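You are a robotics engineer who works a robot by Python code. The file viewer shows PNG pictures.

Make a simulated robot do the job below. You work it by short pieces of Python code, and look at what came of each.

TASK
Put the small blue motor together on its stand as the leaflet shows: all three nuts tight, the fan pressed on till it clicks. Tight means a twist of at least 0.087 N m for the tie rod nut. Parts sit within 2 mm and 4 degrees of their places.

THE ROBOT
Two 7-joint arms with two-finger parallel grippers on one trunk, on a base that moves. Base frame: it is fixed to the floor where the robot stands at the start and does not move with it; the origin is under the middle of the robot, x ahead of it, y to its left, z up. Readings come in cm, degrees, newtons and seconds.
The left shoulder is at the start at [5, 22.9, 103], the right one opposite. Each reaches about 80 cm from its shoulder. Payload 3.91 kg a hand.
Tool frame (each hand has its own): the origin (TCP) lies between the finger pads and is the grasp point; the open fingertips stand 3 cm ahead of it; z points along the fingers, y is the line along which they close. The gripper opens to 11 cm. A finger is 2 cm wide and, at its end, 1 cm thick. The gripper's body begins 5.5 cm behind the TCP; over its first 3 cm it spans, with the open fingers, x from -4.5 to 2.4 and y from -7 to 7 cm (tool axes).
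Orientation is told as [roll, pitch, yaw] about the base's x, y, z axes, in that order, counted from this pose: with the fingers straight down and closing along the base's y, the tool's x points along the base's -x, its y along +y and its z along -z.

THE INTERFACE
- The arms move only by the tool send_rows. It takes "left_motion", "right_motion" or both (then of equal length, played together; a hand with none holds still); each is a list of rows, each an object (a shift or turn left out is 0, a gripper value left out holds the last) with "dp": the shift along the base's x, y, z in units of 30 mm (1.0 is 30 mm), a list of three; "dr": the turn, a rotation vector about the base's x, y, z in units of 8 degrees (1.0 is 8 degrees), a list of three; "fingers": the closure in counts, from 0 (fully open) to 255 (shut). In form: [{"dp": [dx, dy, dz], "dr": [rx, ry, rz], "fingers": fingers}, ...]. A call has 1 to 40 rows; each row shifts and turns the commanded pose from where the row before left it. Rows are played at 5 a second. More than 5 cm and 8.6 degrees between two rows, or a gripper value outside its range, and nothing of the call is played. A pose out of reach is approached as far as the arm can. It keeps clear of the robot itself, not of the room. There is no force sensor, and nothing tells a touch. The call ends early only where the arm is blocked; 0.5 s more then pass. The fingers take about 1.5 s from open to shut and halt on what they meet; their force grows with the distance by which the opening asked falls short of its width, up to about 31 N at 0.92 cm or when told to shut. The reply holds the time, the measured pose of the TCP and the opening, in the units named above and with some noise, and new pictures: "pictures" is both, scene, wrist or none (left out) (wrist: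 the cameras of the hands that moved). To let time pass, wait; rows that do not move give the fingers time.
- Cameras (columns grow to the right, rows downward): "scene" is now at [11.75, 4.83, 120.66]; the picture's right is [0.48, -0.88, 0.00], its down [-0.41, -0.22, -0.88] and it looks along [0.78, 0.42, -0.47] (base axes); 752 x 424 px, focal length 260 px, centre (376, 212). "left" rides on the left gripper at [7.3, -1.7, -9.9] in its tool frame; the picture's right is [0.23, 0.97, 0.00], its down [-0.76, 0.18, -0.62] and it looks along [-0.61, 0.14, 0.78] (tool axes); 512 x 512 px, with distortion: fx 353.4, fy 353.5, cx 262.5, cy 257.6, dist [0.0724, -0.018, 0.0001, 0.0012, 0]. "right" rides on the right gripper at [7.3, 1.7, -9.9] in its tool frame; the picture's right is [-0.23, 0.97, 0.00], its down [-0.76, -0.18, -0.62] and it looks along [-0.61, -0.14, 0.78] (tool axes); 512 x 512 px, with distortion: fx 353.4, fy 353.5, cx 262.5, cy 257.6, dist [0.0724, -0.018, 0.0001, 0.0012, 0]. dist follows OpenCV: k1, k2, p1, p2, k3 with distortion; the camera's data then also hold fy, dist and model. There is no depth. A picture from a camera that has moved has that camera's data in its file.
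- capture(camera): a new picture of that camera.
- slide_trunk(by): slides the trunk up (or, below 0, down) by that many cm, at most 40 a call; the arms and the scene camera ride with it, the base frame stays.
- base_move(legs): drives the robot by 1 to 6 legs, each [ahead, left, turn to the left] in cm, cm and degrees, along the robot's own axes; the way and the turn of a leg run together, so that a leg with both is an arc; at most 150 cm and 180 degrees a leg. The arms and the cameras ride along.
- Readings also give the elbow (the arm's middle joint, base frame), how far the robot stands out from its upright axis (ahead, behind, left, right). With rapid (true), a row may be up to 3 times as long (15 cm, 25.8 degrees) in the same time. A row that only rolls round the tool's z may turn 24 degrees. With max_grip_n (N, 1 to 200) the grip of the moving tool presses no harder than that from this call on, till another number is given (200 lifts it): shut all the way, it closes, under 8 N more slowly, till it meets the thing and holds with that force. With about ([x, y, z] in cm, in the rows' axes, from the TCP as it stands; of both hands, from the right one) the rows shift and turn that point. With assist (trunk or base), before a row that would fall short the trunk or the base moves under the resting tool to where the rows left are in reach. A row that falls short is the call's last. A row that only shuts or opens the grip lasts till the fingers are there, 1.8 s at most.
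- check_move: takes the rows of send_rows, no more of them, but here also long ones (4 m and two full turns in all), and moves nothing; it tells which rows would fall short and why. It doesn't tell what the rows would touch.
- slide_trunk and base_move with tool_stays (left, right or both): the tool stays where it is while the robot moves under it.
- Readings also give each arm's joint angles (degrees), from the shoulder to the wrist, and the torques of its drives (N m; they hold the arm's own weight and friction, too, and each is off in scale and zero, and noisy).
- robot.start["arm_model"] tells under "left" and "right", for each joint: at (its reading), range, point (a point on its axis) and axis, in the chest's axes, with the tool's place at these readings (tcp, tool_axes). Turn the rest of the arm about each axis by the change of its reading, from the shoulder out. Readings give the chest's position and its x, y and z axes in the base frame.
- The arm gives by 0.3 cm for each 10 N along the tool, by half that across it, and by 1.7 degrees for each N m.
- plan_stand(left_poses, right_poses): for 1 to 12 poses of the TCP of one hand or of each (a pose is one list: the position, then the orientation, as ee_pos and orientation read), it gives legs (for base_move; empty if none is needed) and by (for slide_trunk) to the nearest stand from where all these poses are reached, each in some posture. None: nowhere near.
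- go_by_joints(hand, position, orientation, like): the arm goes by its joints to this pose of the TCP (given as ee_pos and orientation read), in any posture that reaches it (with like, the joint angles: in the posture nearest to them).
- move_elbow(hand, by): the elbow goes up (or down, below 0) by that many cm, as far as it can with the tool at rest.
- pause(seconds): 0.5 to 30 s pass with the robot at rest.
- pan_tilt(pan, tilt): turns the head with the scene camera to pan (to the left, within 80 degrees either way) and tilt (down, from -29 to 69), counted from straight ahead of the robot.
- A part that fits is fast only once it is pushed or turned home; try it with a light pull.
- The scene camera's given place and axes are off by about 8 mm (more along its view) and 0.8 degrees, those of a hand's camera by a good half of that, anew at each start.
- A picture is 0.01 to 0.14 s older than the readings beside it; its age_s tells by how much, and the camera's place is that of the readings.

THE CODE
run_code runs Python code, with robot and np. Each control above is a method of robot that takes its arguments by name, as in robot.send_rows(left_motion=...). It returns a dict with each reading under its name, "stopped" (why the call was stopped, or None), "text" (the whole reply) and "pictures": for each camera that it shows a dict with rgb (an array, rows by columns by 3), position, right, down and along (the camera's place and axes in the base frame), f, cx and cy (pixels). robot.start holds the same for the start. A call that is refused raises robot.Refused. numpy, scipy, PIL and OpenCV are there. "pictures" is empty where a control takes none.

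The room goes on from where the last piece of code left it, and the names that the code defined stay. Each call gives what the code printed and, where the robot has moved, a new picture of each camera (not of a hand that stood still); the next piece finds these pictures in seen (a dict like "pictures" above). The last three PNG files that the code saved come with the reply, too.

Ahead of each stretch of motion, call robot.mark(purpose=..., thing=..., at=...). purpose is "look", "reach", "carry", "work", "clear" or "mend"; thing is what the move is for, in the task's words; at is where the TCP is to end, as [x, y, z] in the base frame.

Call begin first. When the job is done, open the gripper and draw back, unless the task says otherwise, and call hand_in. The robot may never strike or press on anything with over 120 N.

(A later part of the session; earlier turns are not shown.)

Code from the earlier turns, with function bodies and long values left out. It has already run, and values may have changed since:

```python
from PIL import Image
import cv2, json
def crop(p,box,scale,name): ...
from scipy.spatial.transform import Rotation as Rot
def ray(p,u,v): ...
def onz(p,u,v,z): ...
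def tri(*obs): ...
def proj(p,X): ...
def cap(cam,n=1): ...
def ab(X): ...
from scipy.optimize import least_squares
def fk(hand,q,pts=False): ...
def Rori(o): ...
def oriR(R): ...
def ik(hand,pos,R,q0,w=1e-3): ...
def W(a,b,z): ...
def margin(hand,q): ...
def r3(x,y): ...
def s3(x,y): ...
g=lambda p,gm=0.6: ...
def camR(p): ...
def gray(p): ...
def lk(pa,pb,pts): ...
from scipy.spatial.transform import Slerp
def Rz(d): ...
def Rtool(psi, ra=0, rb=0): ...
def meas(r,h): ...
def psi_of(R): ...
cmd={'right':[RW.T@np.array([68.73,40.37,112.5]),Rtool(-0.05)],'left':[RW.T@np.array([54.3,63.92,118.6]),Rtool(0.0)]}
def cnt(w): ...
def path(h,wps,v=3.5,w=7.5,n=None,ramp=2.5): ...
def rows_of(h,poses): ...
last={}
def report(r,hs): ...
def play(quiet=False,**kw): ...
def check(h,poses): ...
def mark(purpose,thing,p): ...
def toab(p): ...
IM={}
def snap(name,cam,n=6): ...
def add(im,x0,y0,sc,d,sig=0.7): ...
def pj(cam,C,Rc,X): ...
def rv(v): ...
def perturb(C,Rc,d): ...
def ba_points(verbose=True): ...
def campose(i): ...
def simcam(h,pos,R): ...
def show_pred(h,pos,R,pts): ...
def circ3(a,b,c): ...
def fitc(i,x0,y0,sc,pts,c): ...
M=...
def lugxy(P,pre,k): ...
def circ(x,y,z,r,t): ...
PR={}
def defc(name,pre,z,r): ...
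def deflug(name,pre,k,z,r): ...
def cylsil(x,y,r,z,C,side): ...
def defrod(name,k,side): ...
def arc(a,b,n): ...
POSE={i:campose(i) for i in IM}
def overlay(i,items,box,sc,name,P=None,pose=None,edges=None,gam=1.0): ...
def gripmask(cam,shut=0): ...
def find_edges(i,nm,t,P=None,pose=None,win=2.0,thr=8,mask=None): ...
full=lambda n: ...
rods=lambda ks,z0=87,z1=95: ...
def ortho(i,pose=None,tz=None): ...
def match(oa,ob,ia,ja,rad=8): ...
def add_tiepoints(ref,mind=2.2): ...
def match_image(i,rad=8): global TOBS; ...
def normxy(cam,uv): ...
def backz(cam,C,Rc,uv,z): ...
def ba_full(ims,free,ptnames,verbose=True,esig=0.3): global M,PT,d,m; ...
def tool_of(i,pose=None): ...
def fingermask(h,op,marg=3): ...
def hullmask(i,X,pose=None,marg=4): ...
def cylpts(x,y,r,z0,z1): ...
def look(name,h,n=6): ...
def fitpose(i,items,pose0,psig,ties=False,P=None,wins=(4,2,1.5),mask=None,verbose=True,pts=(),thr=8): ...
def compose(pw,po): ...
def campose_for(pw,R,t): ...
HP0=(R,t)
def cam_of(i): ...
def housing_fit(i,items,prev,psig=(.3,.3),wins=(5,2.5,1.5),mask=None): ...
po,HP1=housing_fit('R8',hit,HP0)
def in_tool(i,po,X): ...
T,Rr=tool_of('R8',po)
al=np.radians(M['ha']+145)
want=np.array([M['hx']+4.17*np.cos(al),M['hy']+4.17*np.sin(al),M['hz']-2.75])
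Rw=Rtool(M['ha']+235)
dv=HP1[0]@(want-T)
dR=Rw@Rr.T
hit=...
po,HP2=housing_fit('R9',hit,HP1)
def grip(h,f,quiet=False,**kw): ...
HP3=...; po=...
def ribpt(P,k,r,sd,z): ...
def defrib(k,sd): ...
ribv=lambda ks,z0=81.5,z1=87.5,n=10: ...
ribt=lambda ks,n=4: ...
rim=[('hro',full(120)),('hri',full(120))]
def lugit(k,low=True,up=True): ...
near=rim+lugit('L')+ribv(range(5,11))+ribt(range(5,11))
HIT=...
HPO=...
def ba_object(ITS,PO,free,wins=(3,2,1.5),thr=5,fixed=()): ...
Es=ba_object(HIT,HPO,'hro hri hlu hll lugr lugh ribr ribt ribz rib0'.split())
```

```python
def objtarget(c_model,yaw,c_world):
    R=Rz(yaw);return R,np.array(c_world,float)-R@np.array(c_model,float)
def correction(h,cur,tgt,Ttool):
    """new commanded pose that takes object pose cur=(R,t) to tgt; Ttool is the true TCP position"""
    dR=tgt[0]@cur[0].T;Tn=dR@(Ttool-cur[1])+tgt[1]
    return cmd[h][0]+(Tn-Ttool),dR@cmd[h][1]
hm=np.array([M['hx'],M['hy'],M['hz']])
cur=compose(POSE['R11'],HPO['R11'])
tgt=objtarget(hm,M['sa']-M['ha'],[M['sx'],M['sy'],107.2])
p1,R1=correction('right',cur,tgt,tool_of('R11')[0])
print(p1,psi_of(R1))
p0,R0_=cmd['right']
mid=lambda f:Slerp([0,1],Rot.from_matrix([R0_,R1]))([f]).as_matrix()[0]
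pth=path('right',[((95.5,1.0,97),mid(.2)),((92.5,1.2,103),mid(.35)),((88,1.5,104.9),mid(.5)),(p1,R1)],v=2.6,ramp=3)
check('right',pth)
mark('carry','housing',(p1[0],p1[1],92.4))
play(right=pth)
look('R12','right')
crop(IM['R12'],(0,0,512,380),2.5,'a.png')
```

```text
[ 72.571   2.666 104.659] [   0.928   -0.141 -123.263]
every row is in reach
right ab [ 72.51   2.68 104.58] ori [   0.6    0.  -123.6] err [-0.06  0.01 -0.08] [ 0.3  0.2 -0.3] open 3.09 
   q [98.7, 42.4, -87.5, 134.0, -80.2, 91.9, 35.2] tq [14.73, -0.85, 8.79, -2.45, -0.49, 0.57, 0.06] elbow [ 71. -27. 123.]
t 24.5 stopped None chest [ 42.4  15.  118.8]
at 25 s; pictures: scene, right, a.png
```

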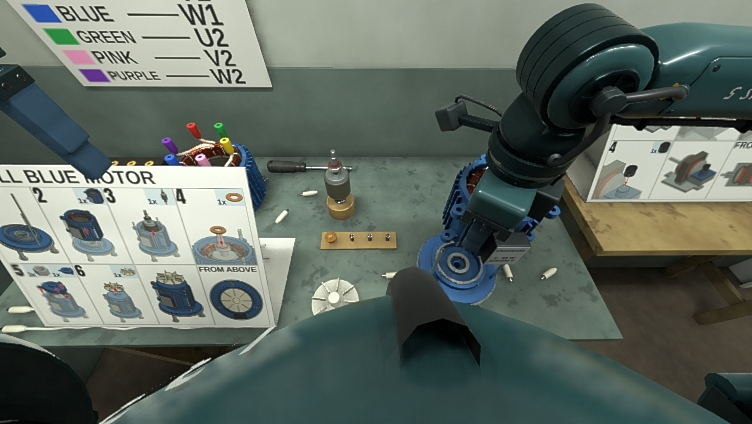

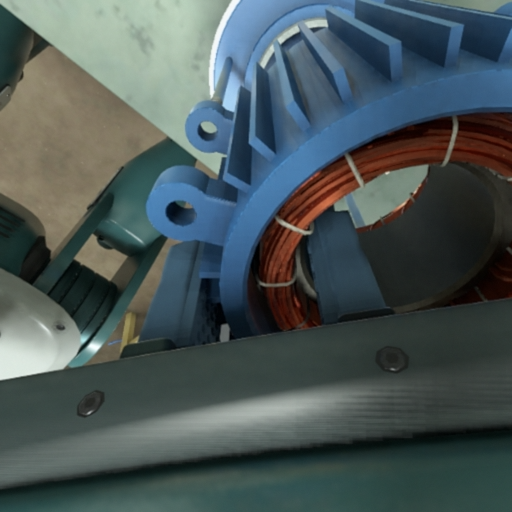

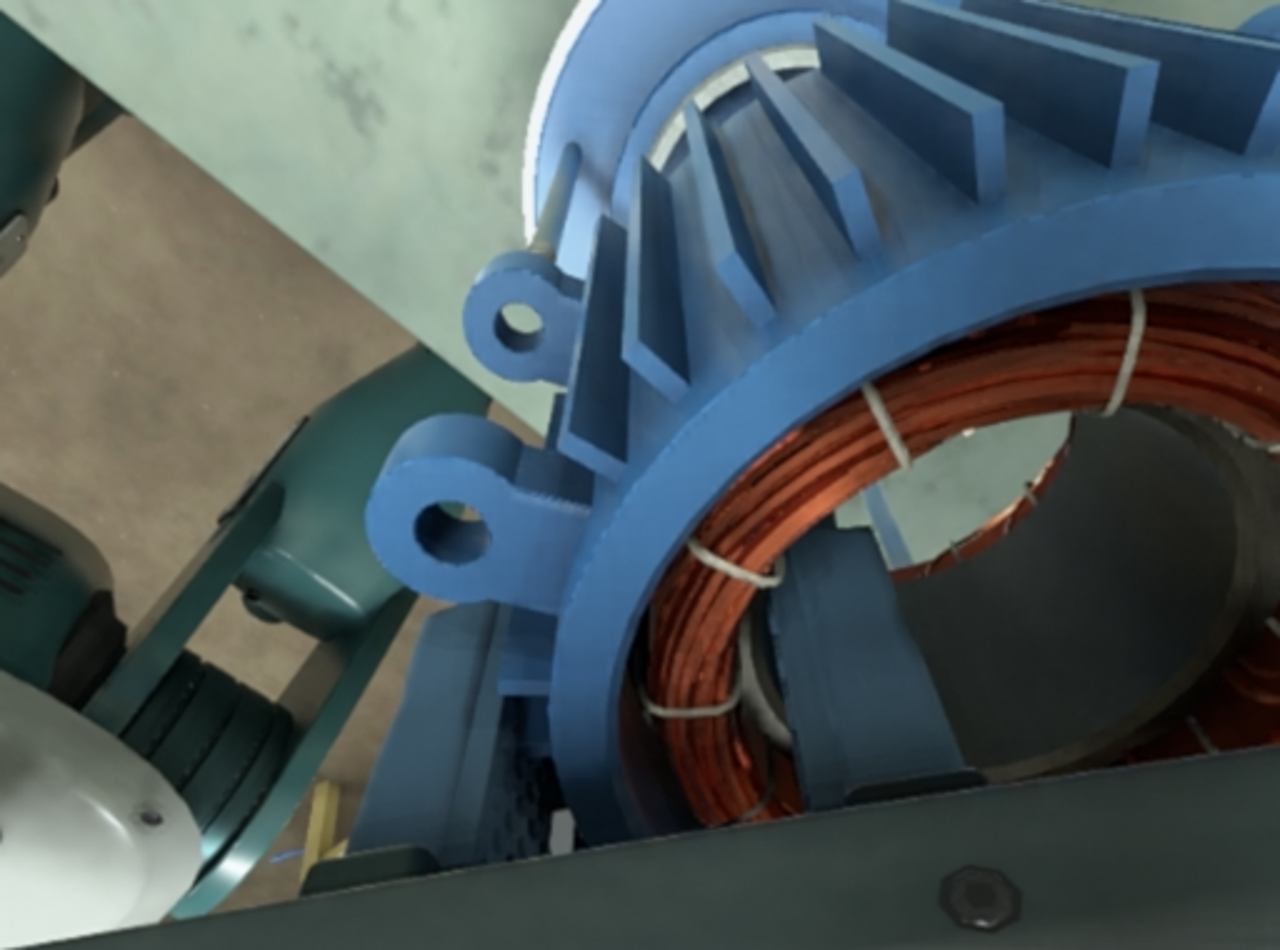

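```python
M.update(ex=63.5,eang=0.0,stz=86.2,str=5.15,dkz=84.3,dkr=7.7)
PR['edge']=lambda P,t,C:np.c_[P['ex']+np.tan(np.radians(P['eang']))*t,t,np.full(len(t),P['tz'])]
defc('st','s','stz','str');defc('dk','s','dkz','dkr')
X=backz('right',*POSE['R5'],[(80.5,30),(82.3,250)],M['tz']);print(X)
M['eang']=np.degrees(np.arctan((X[0,0]-X[1,0])/(X[0,1]-X[1,1])));M['ex']=X[0,0]-X[0,1]*np.tan(np.radians(M['eang']))
def fit_params(ITS,free,wins=(4,2,1.5),thr=8):
    for win in wins:
        Es={i:[e for e in (find_edges(i,*it,win=win,thr=thr) for it in ITS[i]) if len(e['t'])] for i in ITS}
        def f(x):
            P=dict(M);P.update(zip(free,x))
            return np.concatenate([((pj(IM[i]['cam'],*POSE[i],PR[e['nm']](P,e['t'],POSE[i][0]))-e['uv'])*e['n']).sum(1)/0.3 for i in Es for e in Es[i]]+[(x-[M[k] for k in free])/1.0])
        r=least_squares(f,[M[k] for k in free],loss='cauchy',f_scale=1.5);M.update(zip(free,r.x))
    sd=np.sqrt(np.diag(np.linalg.inv(r.jac.T@r.jac)))
    print('n',len(r.fun),'mad',np.median(abs(r.fun))*.3*1.48,', '.join(f"{k}={M[k]:.3f}±{s_:.3f}" for k,s_ in zip(free,sd)));return Es
fit_params({'R5':[('edge',np.linspace(-20,8,40))]},['ex','eang'])
Es=fit_params({'R5':[('fl',arc(30,200,60)),('fl',arc(250,330,20)),('st',arc(50,170,40))],'R3':[('fl',arc(30,200,60)),('st',arc(50,170,40))],'R6':[('fl',arc(0,90,20))]},['flz','flr','stz','str'],wins=(2,1.5))
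overlay('R5',[('fl',full(90)),('st',full(90)),('edge',np.linspace(-20,8,40))],(60,0,320,220),4.5,'b.png',edges=Es['R5'])
def polymask(polys,inv=True):
    mk=np.zeros((512,512),np.uint8)
    for p in polys: cv2.fillPoly(mk,[np.array(p,np.int32)],1)
    return mk==0 if inv else mk>0
mw=polymask([[(0,0),(352,0),(326,4),(322,14),(298,19),(293,33),(274,36),(268,60),(255,57),(250,82),(239,83),(232,104),(208,96),(184,114),(183,140),(205,156),(214,170),(190,160),(160,160),(0,160)],[(346,200),(365,184),(400,172),(420,168),(420,186),(400,208),(362,226),(352,210)]])
sit=[('rodL+',np.linspace(85.6,93.5,16)),('rodL-',np.linspace(85.6,93.5,16)),('rodR+',np.linspace(85.6,95,40)),('rodR-',np.linspace(85.6,95,40)),('spo',full(240)),('spi',full(240)),('fl',full(180)),('st',full(180)),('edge',np.linspace(-20,12,60))]
def hover_fit(i,prev,show=True):
    IM[i]['mask']=fingermask('right',11)
    POSE[i]=fitpose(i,sit,campose(i),(.08,.07),ties=True,wins=(3,2,1.5),mask=mw);es=last['es']
    HPO[i]=fitpose(i,near,prev,(.3,1),wins=(4,2,1.5),thr=5)
    R,t=compose(POSE[i],HPO[i]);print('housing top',R@hm+t,'rot',Rot.from_matrix(R@Rz(M['ha']-M['sa'])).as_rotvec(degrees=True),'in tool',in_tool(i,HPO[i],hm),psi_of(tool_of(i,HPO[i])[1]))
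    for k,nm in ((0,'B'),(1,'L'),(-1,'R')): print(nm,'lower lug bottom - rod tip',R@np.r_[lugxy(M,'h',k),80.9]+t-np.r_[lugxy(M,'s',k),M['rodz']],'upper',(R@np.r_[lugxy(M,'h',k),86.9]+t-np.r_[lugxy(M,'s',k),M['rodz']]))
    if show: overlay(i,sit,(100,0,440,240),3.6,'a.png',edges=es)
    return R,t
cur=hover_fit('R12',HPO['R11'])
```

```text
[[ 63.481   2.695  79.727]
 [ 63.921 -21.441  79.727]]
n 37 mad 0.09715545343711858 ex=63.509±0.007, eang=-1.069±0.042
n 231 mad 0.24632871790698105 flz=85.037±0.009, flr=7.384±0.003, stz=86.221±0.020, str=5.068±0.005
R12 edges 158 0.16 ties 0  dx [-0.07  -0.009 -0.047 -0.062  0.113 -0.151] sd [0.034 0.042 0.033 0.069 0.089 0.055]
R12 edges 282 0.18 ties 0  dx [-0.012  0.004  0.001  0.014  0.059 -0.   ] sd [0.004 0.003 0.003 0.023 0.023 0.018]
housing top [ 76.031   0.291 107.416] rot [-0.066 -0.495  0.036] in tool [-0.131  4.124 -2.75 ] [   0.216   -0.195 -103.48 ]
B lower lug bottom - rod tip [0.176 0.099 2.949] upper [0.124 0.106 8.949]
L lower lug bottom - rod tip [0.172 0.093 2.864] upper [0.121 0.1   8.863]
R lower lug bottom - rod tip [0.18  0.093 2.879] upper [0.128 0.1   8.878]
at 25 s; pictures: b.png, a.png
```

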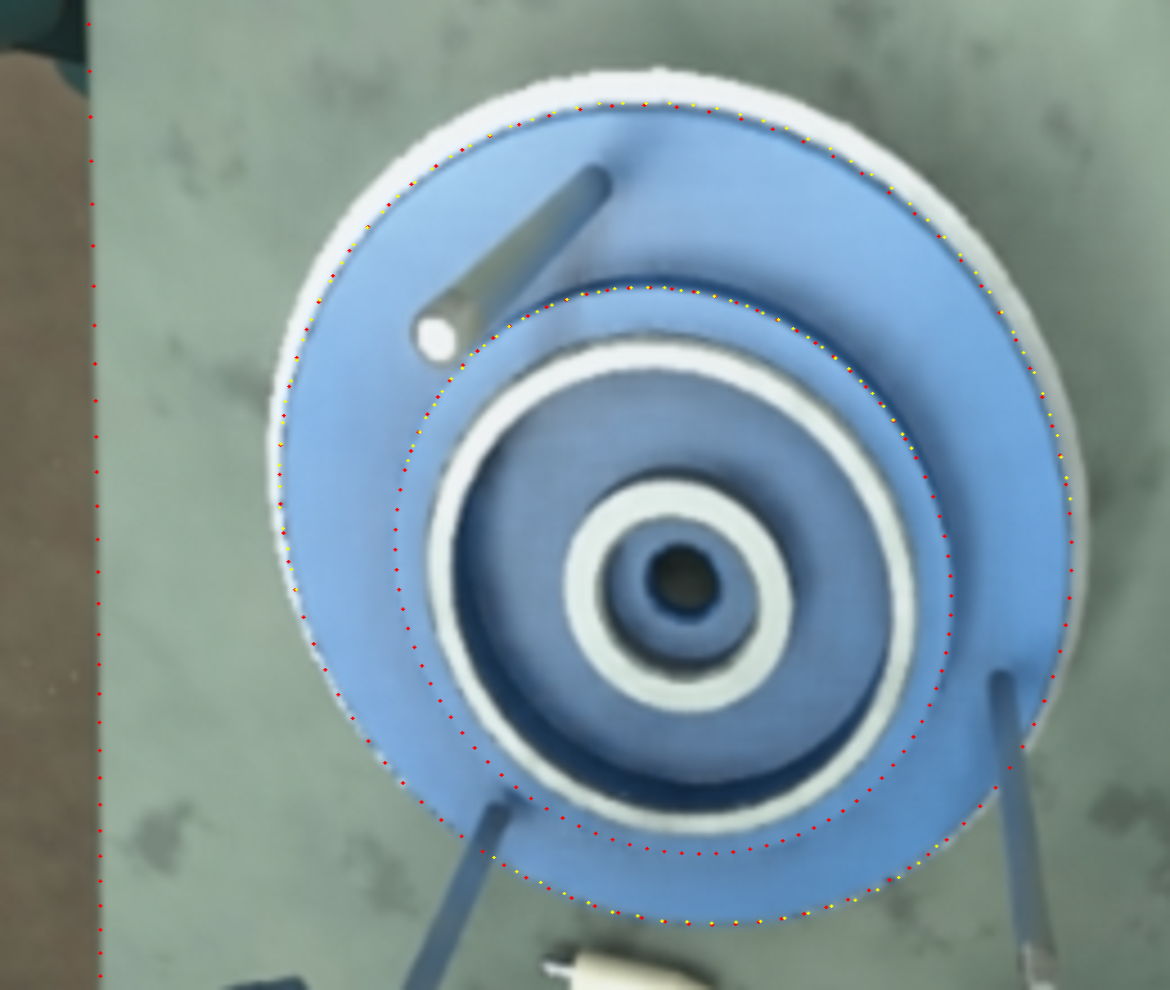

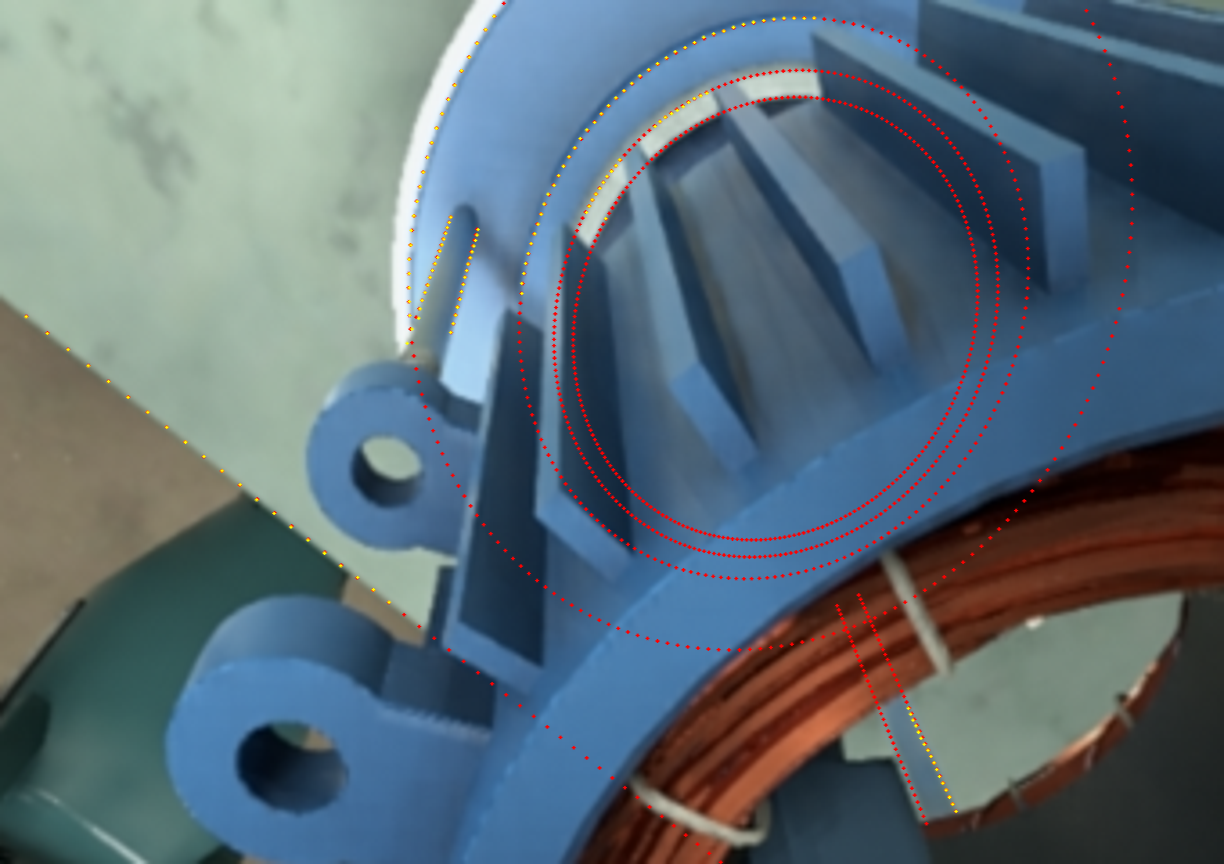

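```python
mw|=False
mw&=polymask([[(338,196),(346,192),(365,184),(362,226),(352,226),(346,210)]])
M['hlb']=80.9;deflug('hLbL','h',1,'hlb','lugr');M['hub']=86.9;deflug('hUbL','h',1,'hub','lugr')
sv=POSE['R12'];POSE['R12']=HPO['R12'];fit_params({'R12':[('hLbL',arc(-100,-20,12)),('hUbL',arc(-100,-20,12))]},['hlb','hub'],thr=4);POSE['R12']=sv
cur=hover_fit('R12',HPO['R11'],show=False)
ztop=M['rodz']+0.5+(M['hz']-M['hlb'])
tgt=objtarget(hm,M['sa']-M['ha'],[M['sx'],M['sy'],ztop])
p1,R1=correction('right',cur,tgt,tool_of('R12')[0]);print(p1-cmd['right'][0])
play(right=path('right',[(p1,R1)],v=0.9))
look('R13','right')
cur=hover_fit('R13',HPO['R12'])
```

```text
n 26 mad 0.21556812431386052 hlb=80.772±0.020, hub=86.777±0.007
R12 edges 180 0.18 ties 0  dx [-0.066 -0.016 -0.046 -0.072  0.108 -0.158] sd [0.033 0.044 0.033 0.073 0.086 0.054]
R12 edges 282 0.18 ties 0  dx [-0.012  0.004  0.001  0.014  0.059 -0.   ] sd [0.004 0.003 0.003 0.023 0.023 0.018]
housing top [ 76.035   0.292 107.412] rot [-0.067 -0.482  0.038] in tool [-0.131  4.124 -2.75 ] [   0.216   -0.195 -103.48 ]
B lower lug bottom - rod tip [0.179 0.099 2.943] upper [0.128 0.106 8.943]
L lower lug bottom - rod tip [0.175 0.093 2.859] upper [0.125 0.1   8.859]
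R lower lug bottom - rod tip [0.183 0.093 2.875] upper [0.132 0.1   8.874]
[-0.135 -0.099 -2.23 ]
right ab [ 72.35   2.48 102.56] ori [   0.4   -0.5 -123.5] err [-0.09 -0.08  0.13] [-0.1  0.2 -0.2] open 3.09 
   q [96.1, 42.4, -89.7, 134.7, -83.9, 90.6, 35.7] tq [15.63, -0.97, 9.19, -1.56, -0.43, 0.59, 0.06] elbow [ 71. -27. 121.]
t 26.4 stopped None chest [ 42.4  15.  118.8]
R13 edges 157 0.24 ties 0  dx [-0.089 -0.034 -0.104 -0.024  0.065 -0.075] sd [0.025 0.036 0.042 0.058 0.065 0.057]
R13 edges 279 0.18 ties 0  dx [-0.005 -0.002 -0.004 -0.025  0.026  0.01 ] sd [0.004 0.003 0.003 0.024 0.023 0.019]
housing top [ 75.826   0.246 105.228] rot [-0.345  0.008 -0.022] in tool [-0.133  4.125 -2.743] [   0.237   -0.226 -103.473]
B lower lug bottom - rod tip [-0.097  0.01   0.705] upper [-0.096  0.046  6.704]
L lower lug bottom - rod tip [-0.094  0.013  0.672] upper [-0.094  0.049  6.672]
R lower lug bottom - rod tip [-0.099  0.013  0.742] upper [-0.098  0.049  6.741]
at 26 s; pictures: scene, right, a.png
```

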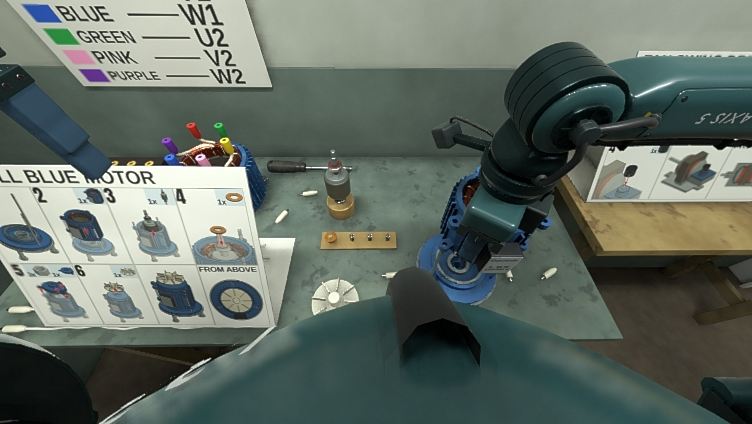

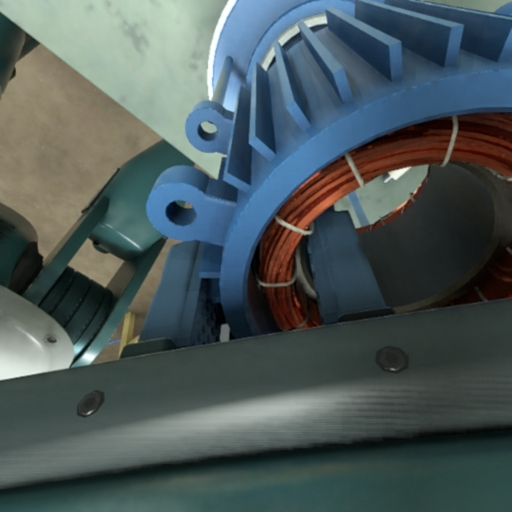

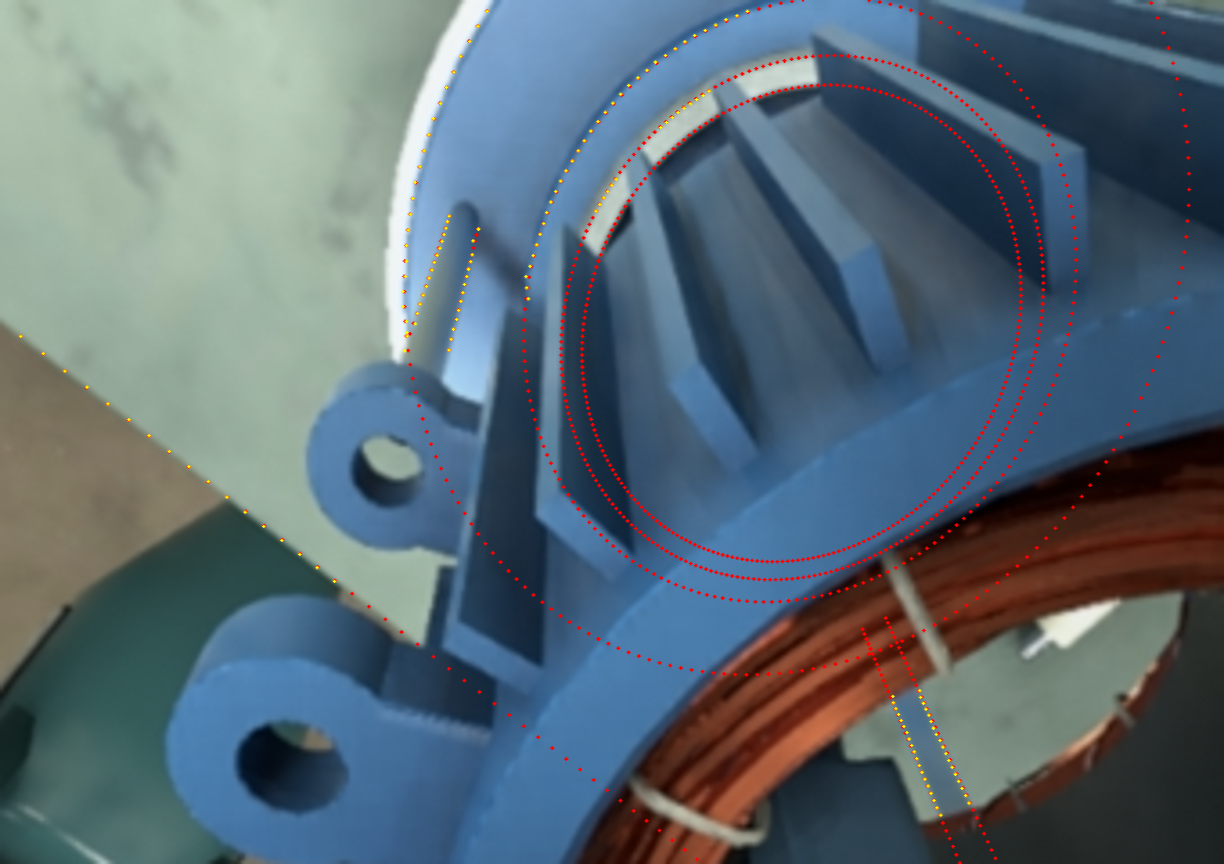

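```python
tgt=objtarget(hm,M['sa']-M['ha'],[M['sx'],M['sy'],M['rodz']+0.2+(M['hz']-M['hlb'])])
p1,R1=correction('right',cur,tgt,tool_of('R13')[0]);print(p1-cmd['right'][0])
play(right=path('right',[(p1,R1)],n=2))
look('R14','right')
cur=hover_fit('R14',HPO['R13'],show=False)
```

```text
[ 0.095 -0.044 -0.364]
right ab [ 72.5    2.36 101.94] ori [   0.2   -0.  -123.5] err [-0.03 -0.17 -0.13] [ 0.1  0.1 -0.2] open 3.09 
   q [95.4, 43.1, -90.3, 135.0, -85.1, 89.7, 35.2] tq [15.59, -0.83, 9.66, -2.1, -0.37, 0.63, 0.02] elbow [ 71. -27. 121.]
t 27.3 stopped None chest [ 42.4  15.  118.8]
R14 edges 155 0.23 ties 0  dx [-0.037 -0.147 -0.057 -0.015  0.159 -0.03 ] sd [0.029 0.038 0.033 0.062 0.074 0.045]
R14 edges 279 0.17 ties 0  dx [ 0.002  0.001  0.     0.005 -0.005 -0.028] sd [0.004 0.003 0.003 0.023 0.022 0.018]
housing top [ 75.925   0.094 104.751] rot [ 0.146 -0.161 -0.024] in tool [-0.133  4.123 -2.745] [   0.217   -0.216 -103.453]
B lower lug bottom - rod tip [ 0.025 -0.077  0.247] upper [ 0.008 -0.092  6.247]
L lower lug bottom - rod tip [ 0.027 -0.073  0.236] upper [ 0.01  -0.088  6.236]
R lower lug bottom - rod tip [ 0.022 -0.073  0.207] upper [ 0.005 -0.088  6.207]
at 27 s; pictures: scene, right
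```

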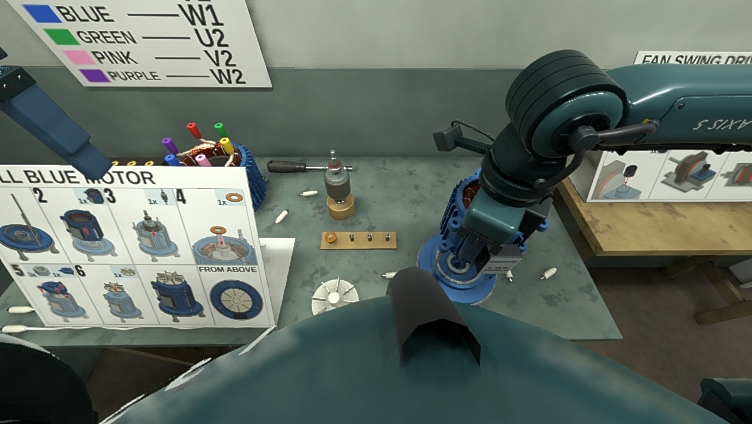

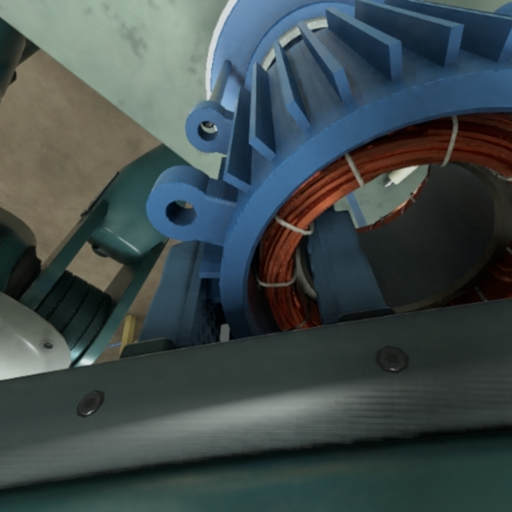

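```python
p,Rc_=cmd['right']
play(right=[(p+[-0.02,0.065,-0.08],Rc_,None),(p+[-0.02,0.065,-0.16],Rc_,None),(p+[-0.02,0.065,-0.4],Rc_,None),(p+[-0.02,0.065,-0.65],Rc_,None),(p+[-0.02,0.065,-0.9],Rc_,None)])
look('R15','right')
cur=hover_fit('R15',HPO['R14'],show=False)
crop(IM['R15'],(160,40,280,160),8,'a.png')
```

```text
right ab [ 72.38   2.53 101.19] ori [   0.4   -0.2 -123.4] err [-0.13 -0.06  0.02] [-0.2 -0.  -0.1] open 3.09 
   q [94.5, 42.7, -91.2, 135.0, -86.7, 89.3, 35.4] tq [15.41, -0.84, 9.54, -1.1, -0.49, 0.54, 0.07] elbow [ 71. -28. 120.]
t 28.6 stopped None chest [ 42.4  15.  118.8]
R15 edges 139 0.18 ties 0  dx [-0.12  -0.068 -0.233 -0.004  0.198 -0.056] sd [0.029 0.036 0.039 0.059 0.074 0.054]
R15 edges 277 0.17 ties 0  dx [-0.001 -0.001 -0.001 -0.009  0.009 -0.003] sd [0.004 0.003 0.003 0.023 0.022 0.018]
housing top [ 75.894   0.181 103.975] rot [ 0.056 -0.296  0.022] in tool [-0.134  4.123 -2.743] [   0.221   -0.227 -103.445]
B lower lug bottom - rod tip [ 0.013  0.003 -0.514] upper [-0.018 -0.003  5.486]
L lower lug bottom - rod tip [ 0.011 -0.    -0.556] upper [-0.02  -0.006  5.443]
R lower lug bottom - rod tip [ 0.015 -0.    -0.567] upper [-0.016 -0.006  5.433]
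at 29 s; pictures: scene, right, a.png
```

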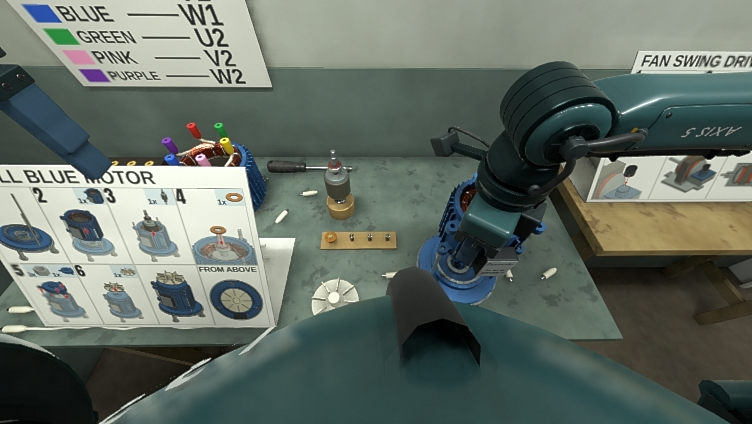

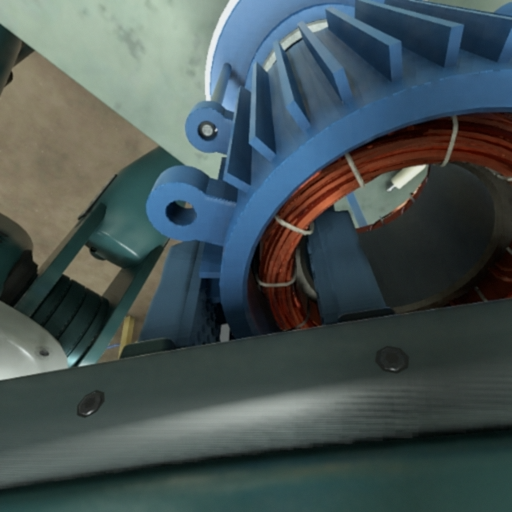

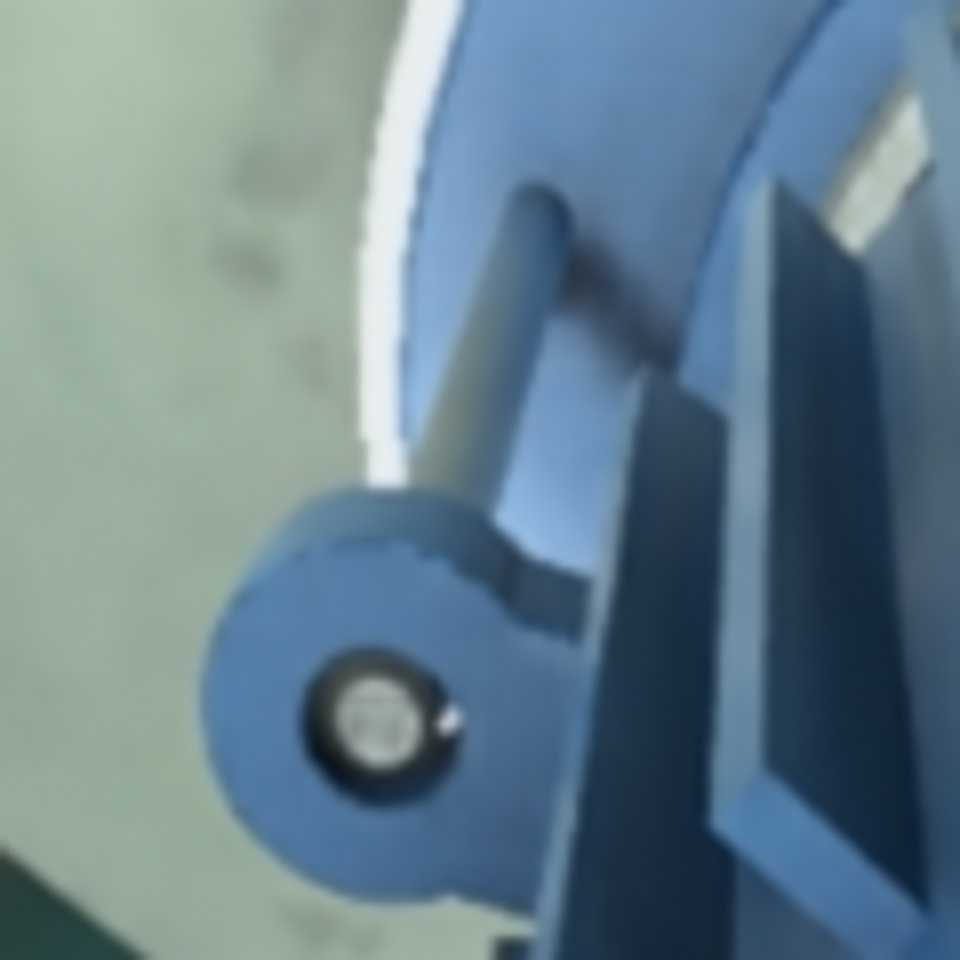

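```python
tgt=objtarget(hm,M['sa']-M['ha'],[M['sx'],M['sy'],M['rodz']+0.3+(M['hz']-M['hub'])])
p1,R1=correction('right',cur,tgt,tool_of('R15')[0]);print(p1-cmd['right'][0])
play(right=path('right',[(p1,R1)],v=0.8))
look('R16','right')
sit=[('rodL+',np.linspace(85.6,92,16)),('rodL-',np.linspace(85.6,92,16)),('spo',full(240)),('fl',full(180)),('st',full(180)),('edge',np.linspace(-20,12,60))]
cur=hover_fit('R16',HPO['R15'],show=True)
```

```text
[ 0.014  0.005 -5.014]
right ab [72.35  2.49 96.21] ori [   0.    -0.1 -123.4] err [-0.18 -0.1   0.06] [ 0.2 -0.  -0.1] open 3.09 
   q [89.4, 42.5, -97.8, 134.4, -96.0, 84.5, 35.5] tq [14.94, -0.92, 9.01, 0.11, -0.39, 0.49, -0.03] elbow [ 71. -27. 118.]
t 30.7 stopped None chest [ 42.4  15.  118.8]
R16 edges 103 0.54 ties 0  dx [ 0.074 -0.102 -0.001 -0.02   0.009 -0.2  ] sd [0.028 0.029 0.024 0.069 0.068 0.06 ]
R16 edges 277 0.17 ties 0  dx [ 0.001  0.005  0.002  0.023  0.003 -0.022] sd [0.004 0.003 0.003 0.024 0.022 0.018]
housing top [75.867  0.188 98.883] rot [0.382 0.111 0.021] in tool [-0.132  4.121 -2.746] [   0.215   -0.201 -103.426]
B lower lug bottom - rod tip [-0.07   0.055 -5.651] upper [-0.059  0.015  0.349]
L lower lug bottom - rod tip [-0.072  0.051 -5.595] upper [-0.061  0.011  0.405]
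R lower lug bottom - rod tip [-0.068  0.051 -5.673] upper [-0.057  0.011  0.327]
at 31 s; pictures: scene, right, a.png
```

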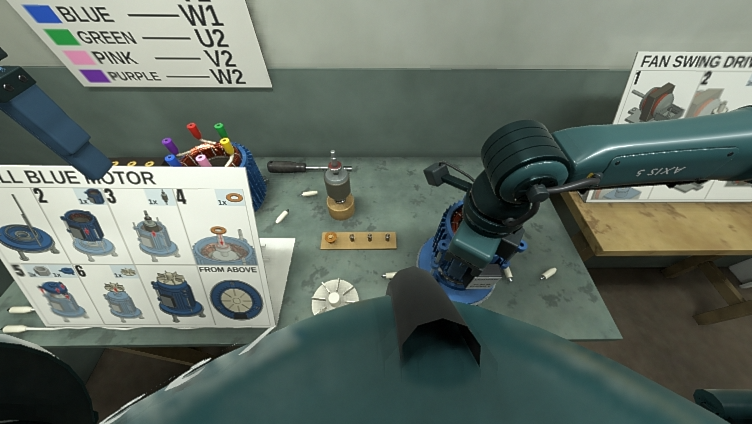

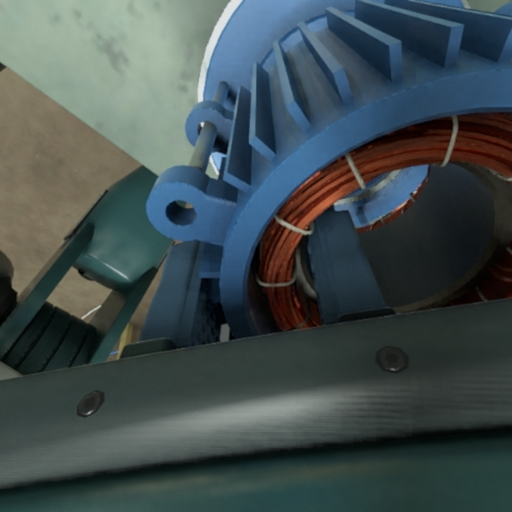

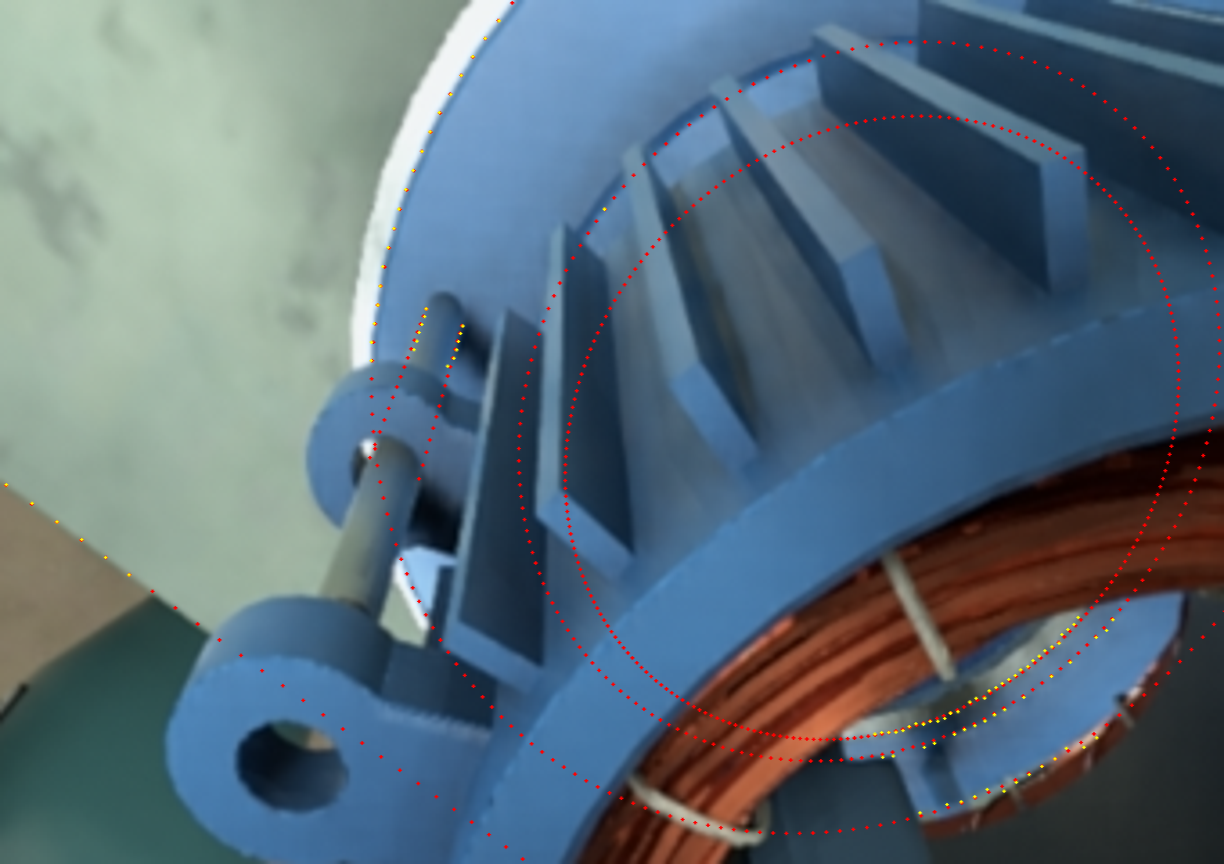

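```python
tgt=objtarget(hm,M['sa']-M['ha'],[M['sx'],M['sy'],98.883-0.1])
p1,R1=correction('right',cur,tgt,tool_of('R16')[0]);print(p1-cmd['right'][0])
R1=Slerp([0,1],Rot.from_matrix([cmd['right'][1],R1]))([0.7]).as_matrix()[0]
play(right=[(p1+[0,0,-z],R1,None) for z in (0,0.15,0.4,0.7,1.0,1.3)])
look('R17','right')
cur=hover_fit('R17',HPO['R16'],show=False)
crop(IM['R17'],(130,60,290,250),5,'a.png')
```

```text
[ 0.061 -0.018 -0.122]
right ab [72.47  2.41 94.83] ori [   0.2   -0.3 -123.4] err [-0.12 -0.17  0.1 ] [ 0.2  0.  -0.1] open 3.09 
   q [87.6, 42.1, -99.3, 133.8, -98.8, 83.8, 35.6] tq [15.4, -0.92, 9.18, 0.8, -0.46, 0.52, 0.06] elbow [ 72. -27. 118.]
t 32.2 stopped None chest [ 42.5  15.  118.8]
R17 edges 91 0.31 ties 0  dx [ 0.03  -0.073  0.052  0.018 -0.02  -0.271] sd [0.025 0.027 0.016 0.07  0.071 0.053]
R17 edges 279 0.2 ties 0  dx [-0.001  0.001  0.001  0.007  0.006  0.002] sd [0.004 0.003 0.003 0.024 0.023 0.019]
housing top [76.012  0.195 97.441] rot [0.03  0.265 0.079] in tool [-0.132  4.121 -2.746] [   0.223   -0.196 -103.424]
B lower lug bottom - rod tip [ 0.054  0.02  -7.111] upper [ 0.082  0.017 -1.111]
L lower lug bottom - rod tip [ 0.046  0.008 -7.065] upper [ 0.074  0.005 -1.065]
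R lower lug bottom - rod tip [ 0.062  0.008 -7.072] upper [ 0.09   0.005 -1.072]
at 32 s; pictures: scene, right, a.png
```

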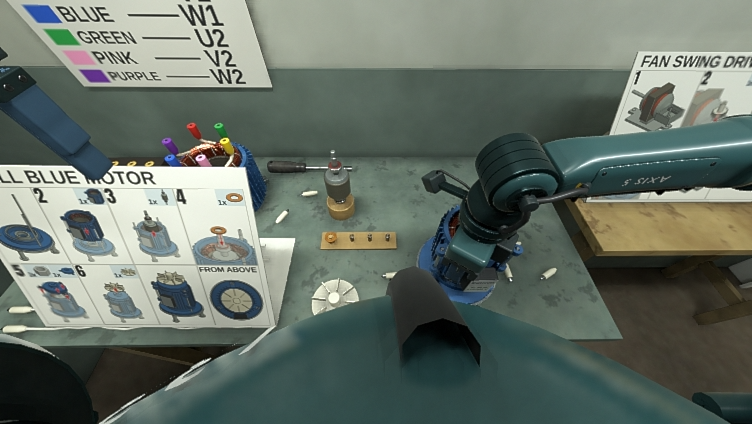

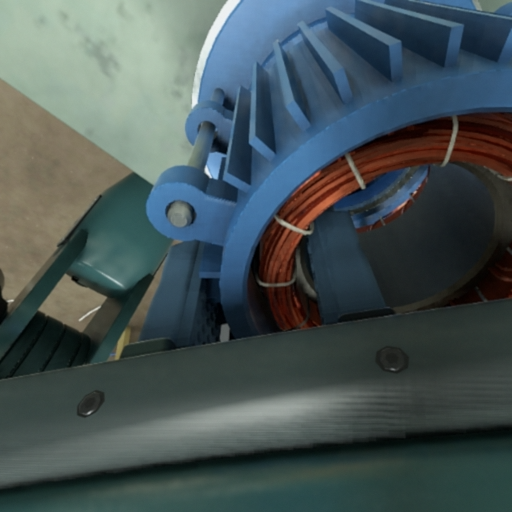

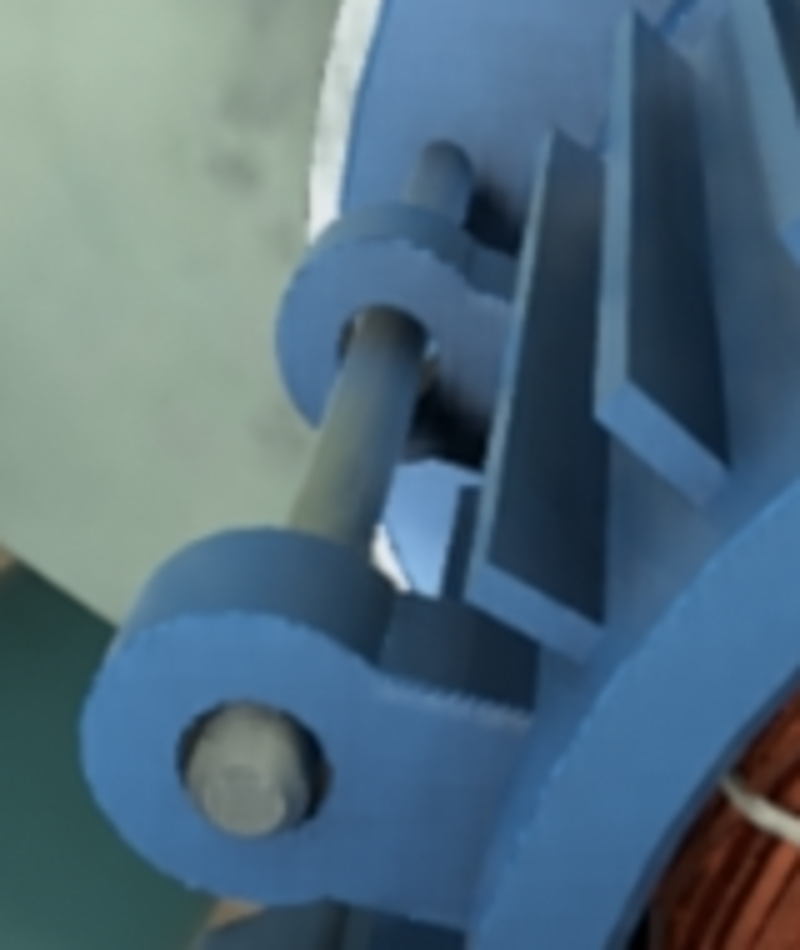

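```python
p,Rq=cmd['right'];nax=np.array([0.55,0.835,0])
seq=[(0.3,0),(0.8,0),(1.3,0),(1.7,0),(2.0,0),(2.25,0.1),(2.5,0.4),(2.7,0.6),(2.85,0.6)]
play(right=[(p+[-0.04,0,-z],rv(nax*a)@Rq,None) for z,a in seq])
look('R18','right')
sit=[('fl',full(180)),('edge',np.linspace(-20,12,60)),('rodL+',np.linspace(85.4,92,30)),('rodL-',np.linspace(85.4,92,30))]
cur=hover_fit('R18',HPO['R17'],show=False)
crop(IM['R18'],(130,0,400,270),4,'a.png')
```

```text
right ab [72.49  2.55 92.48] ori [   0.2   -0.2 -123.4] err [-0.06 -0.03  0.6 ] [-0.1 -0.6 -0.1] open 3.09 
   q [84.7, 41.8, -101.4, 132.6, -103.2, 82.1, 35.5] tq [10.21, -1.85, 5.12, 1.22, -0.11, 0.15, 0.06] elbow [ 72. -27. 116.]
t 34.2 stopped None chest [ 42.4  15.  118.9]
R18 edges 32 0.19 ties 0  dx [ 0.015 -0.001 -0.237 -0.007 -0.014 -0.012] sd [0.019 0.033 0.057 0.062 0.064 0.067]
R18 edges 270 0.18 ties 0  dx [-0.    -0.004 -0.001 -0.022 -0.007 -0.054] sd [0.004 0.003 0.004 0.025 0.024 0.019]
housing top [76.002  0.205 95.34 ] rot [-0.005 -0.01  -0.154] in tool [-0.136  4.121 -2.749] [   0.18    -0.209 -103.386]
B lower lug bottom - rod tip [ 0.081 -0.    -9.182] upper [ 0.08   0.    -3.182]
L lower lug bottom - rod tip [ 0.097  0.024 -9.184] upper [ 0.095  0.025 -3.184]
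R lower lug bottom - rod tip [ 0.065  0.024 -9.183] upper [ 0.064  0.024 -3.183]
at 34 s; pictures: scene, right, a.png
```

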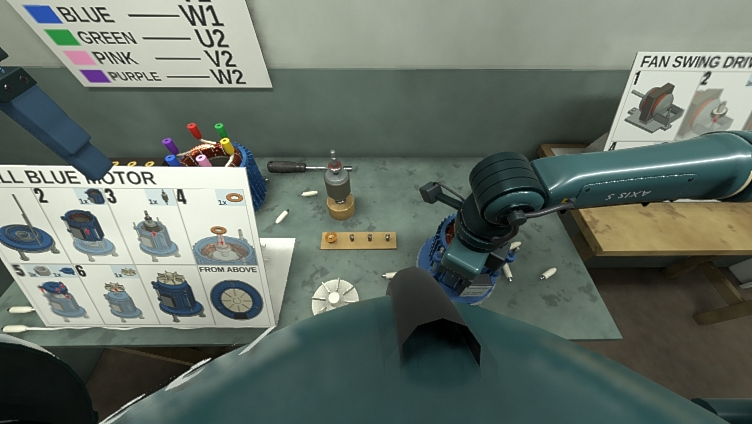

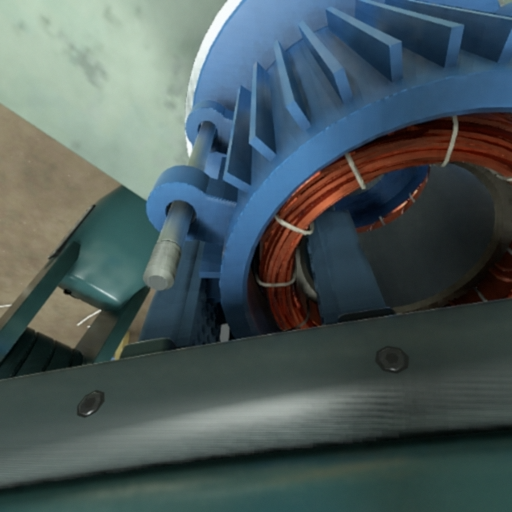

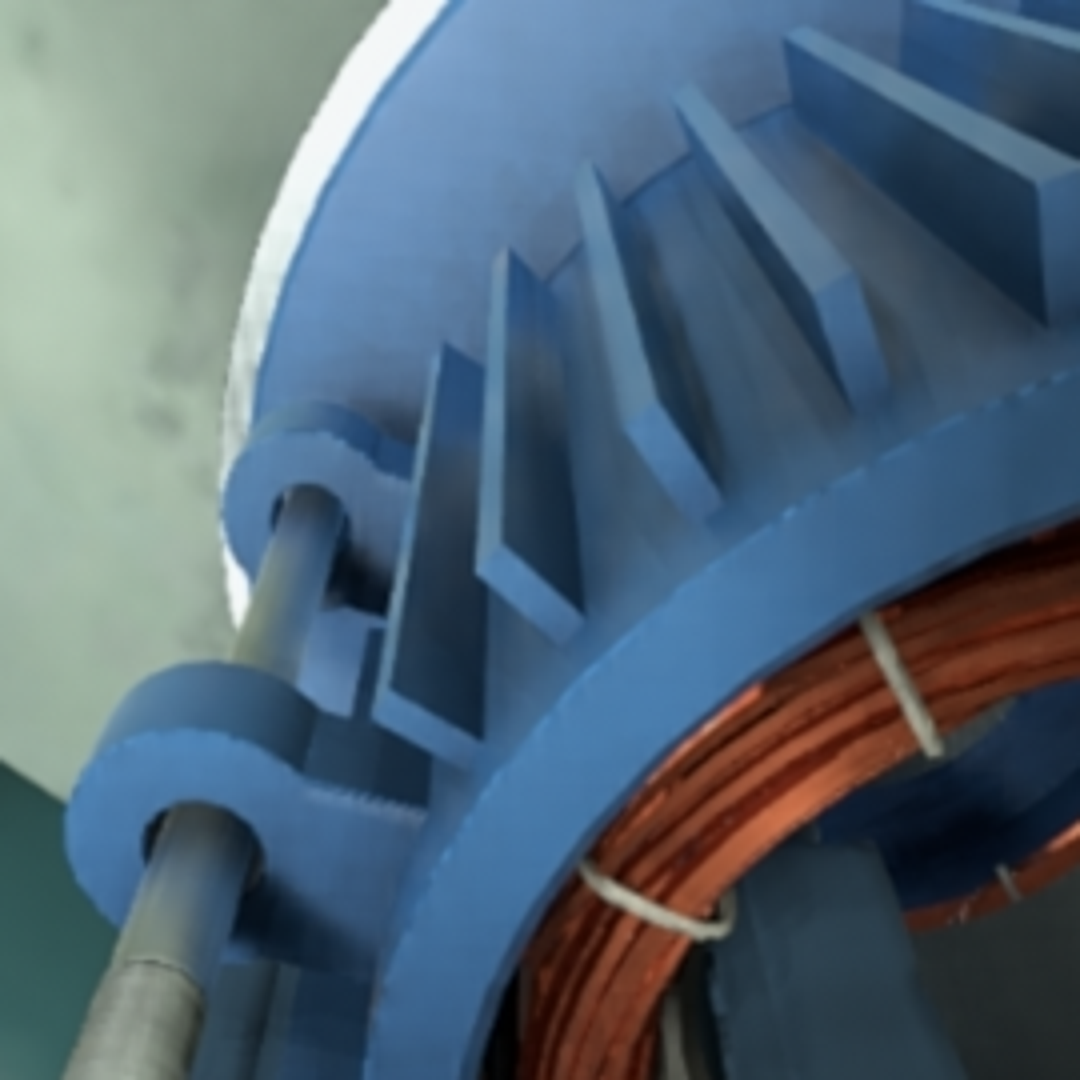

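```python
mark('work','housing',cmd['right'][0])
p,Rq=cmd['right']
play(right=[(p+[0,0,-z],Rq,None) for z in (0.2,0.4,0.55)])
look('R19','right')
a=np.array(Image.fromarray(IM['R18']['rgb']).crop((130,190,230,300)).resize((600,660),Image.BICUBIC));b=np.array(Image.fromarray(IM['R19']['rgb']).crop((130,190,230,300)).resize((600,660),Image.BICUBIC))
Image.fromarray(np.concatenate([a,b],1)).save('a.png')
print(lk(IM['R18'],IM['R19'],[(160,283),(170,245),(160,200),(400,45),(358,170)])-np.array([(160,283),(170,245),(160,200),(400,45),(358,170)]))
```

```text
right ab [72.49  2.55 92.48] ori [   0.2   -0.2 -123.4] err [-0.06 -0.03  1.15] [-0.1 -0.6 -0.1] open 3.09 
   q [84.6, 41.8, -101.4, 132.5, -103.2, 82.1, 35.3] tq [5.87, -1.35, 2.28, 0.02, -0.21, -0.63, -0.05] elbow [ 72. -27. 116.]
t 35.1 stopped None chest [ 42.3  15.2 118.9]
[[ 0.022 -0.362]
 [-0.355 -0.07 ]
 [ 0.08  -0.377]
 [ 0.002 -0.161]
 [ 0.113 -0.055]]
at 35 s; pictures: scene, a.png
```

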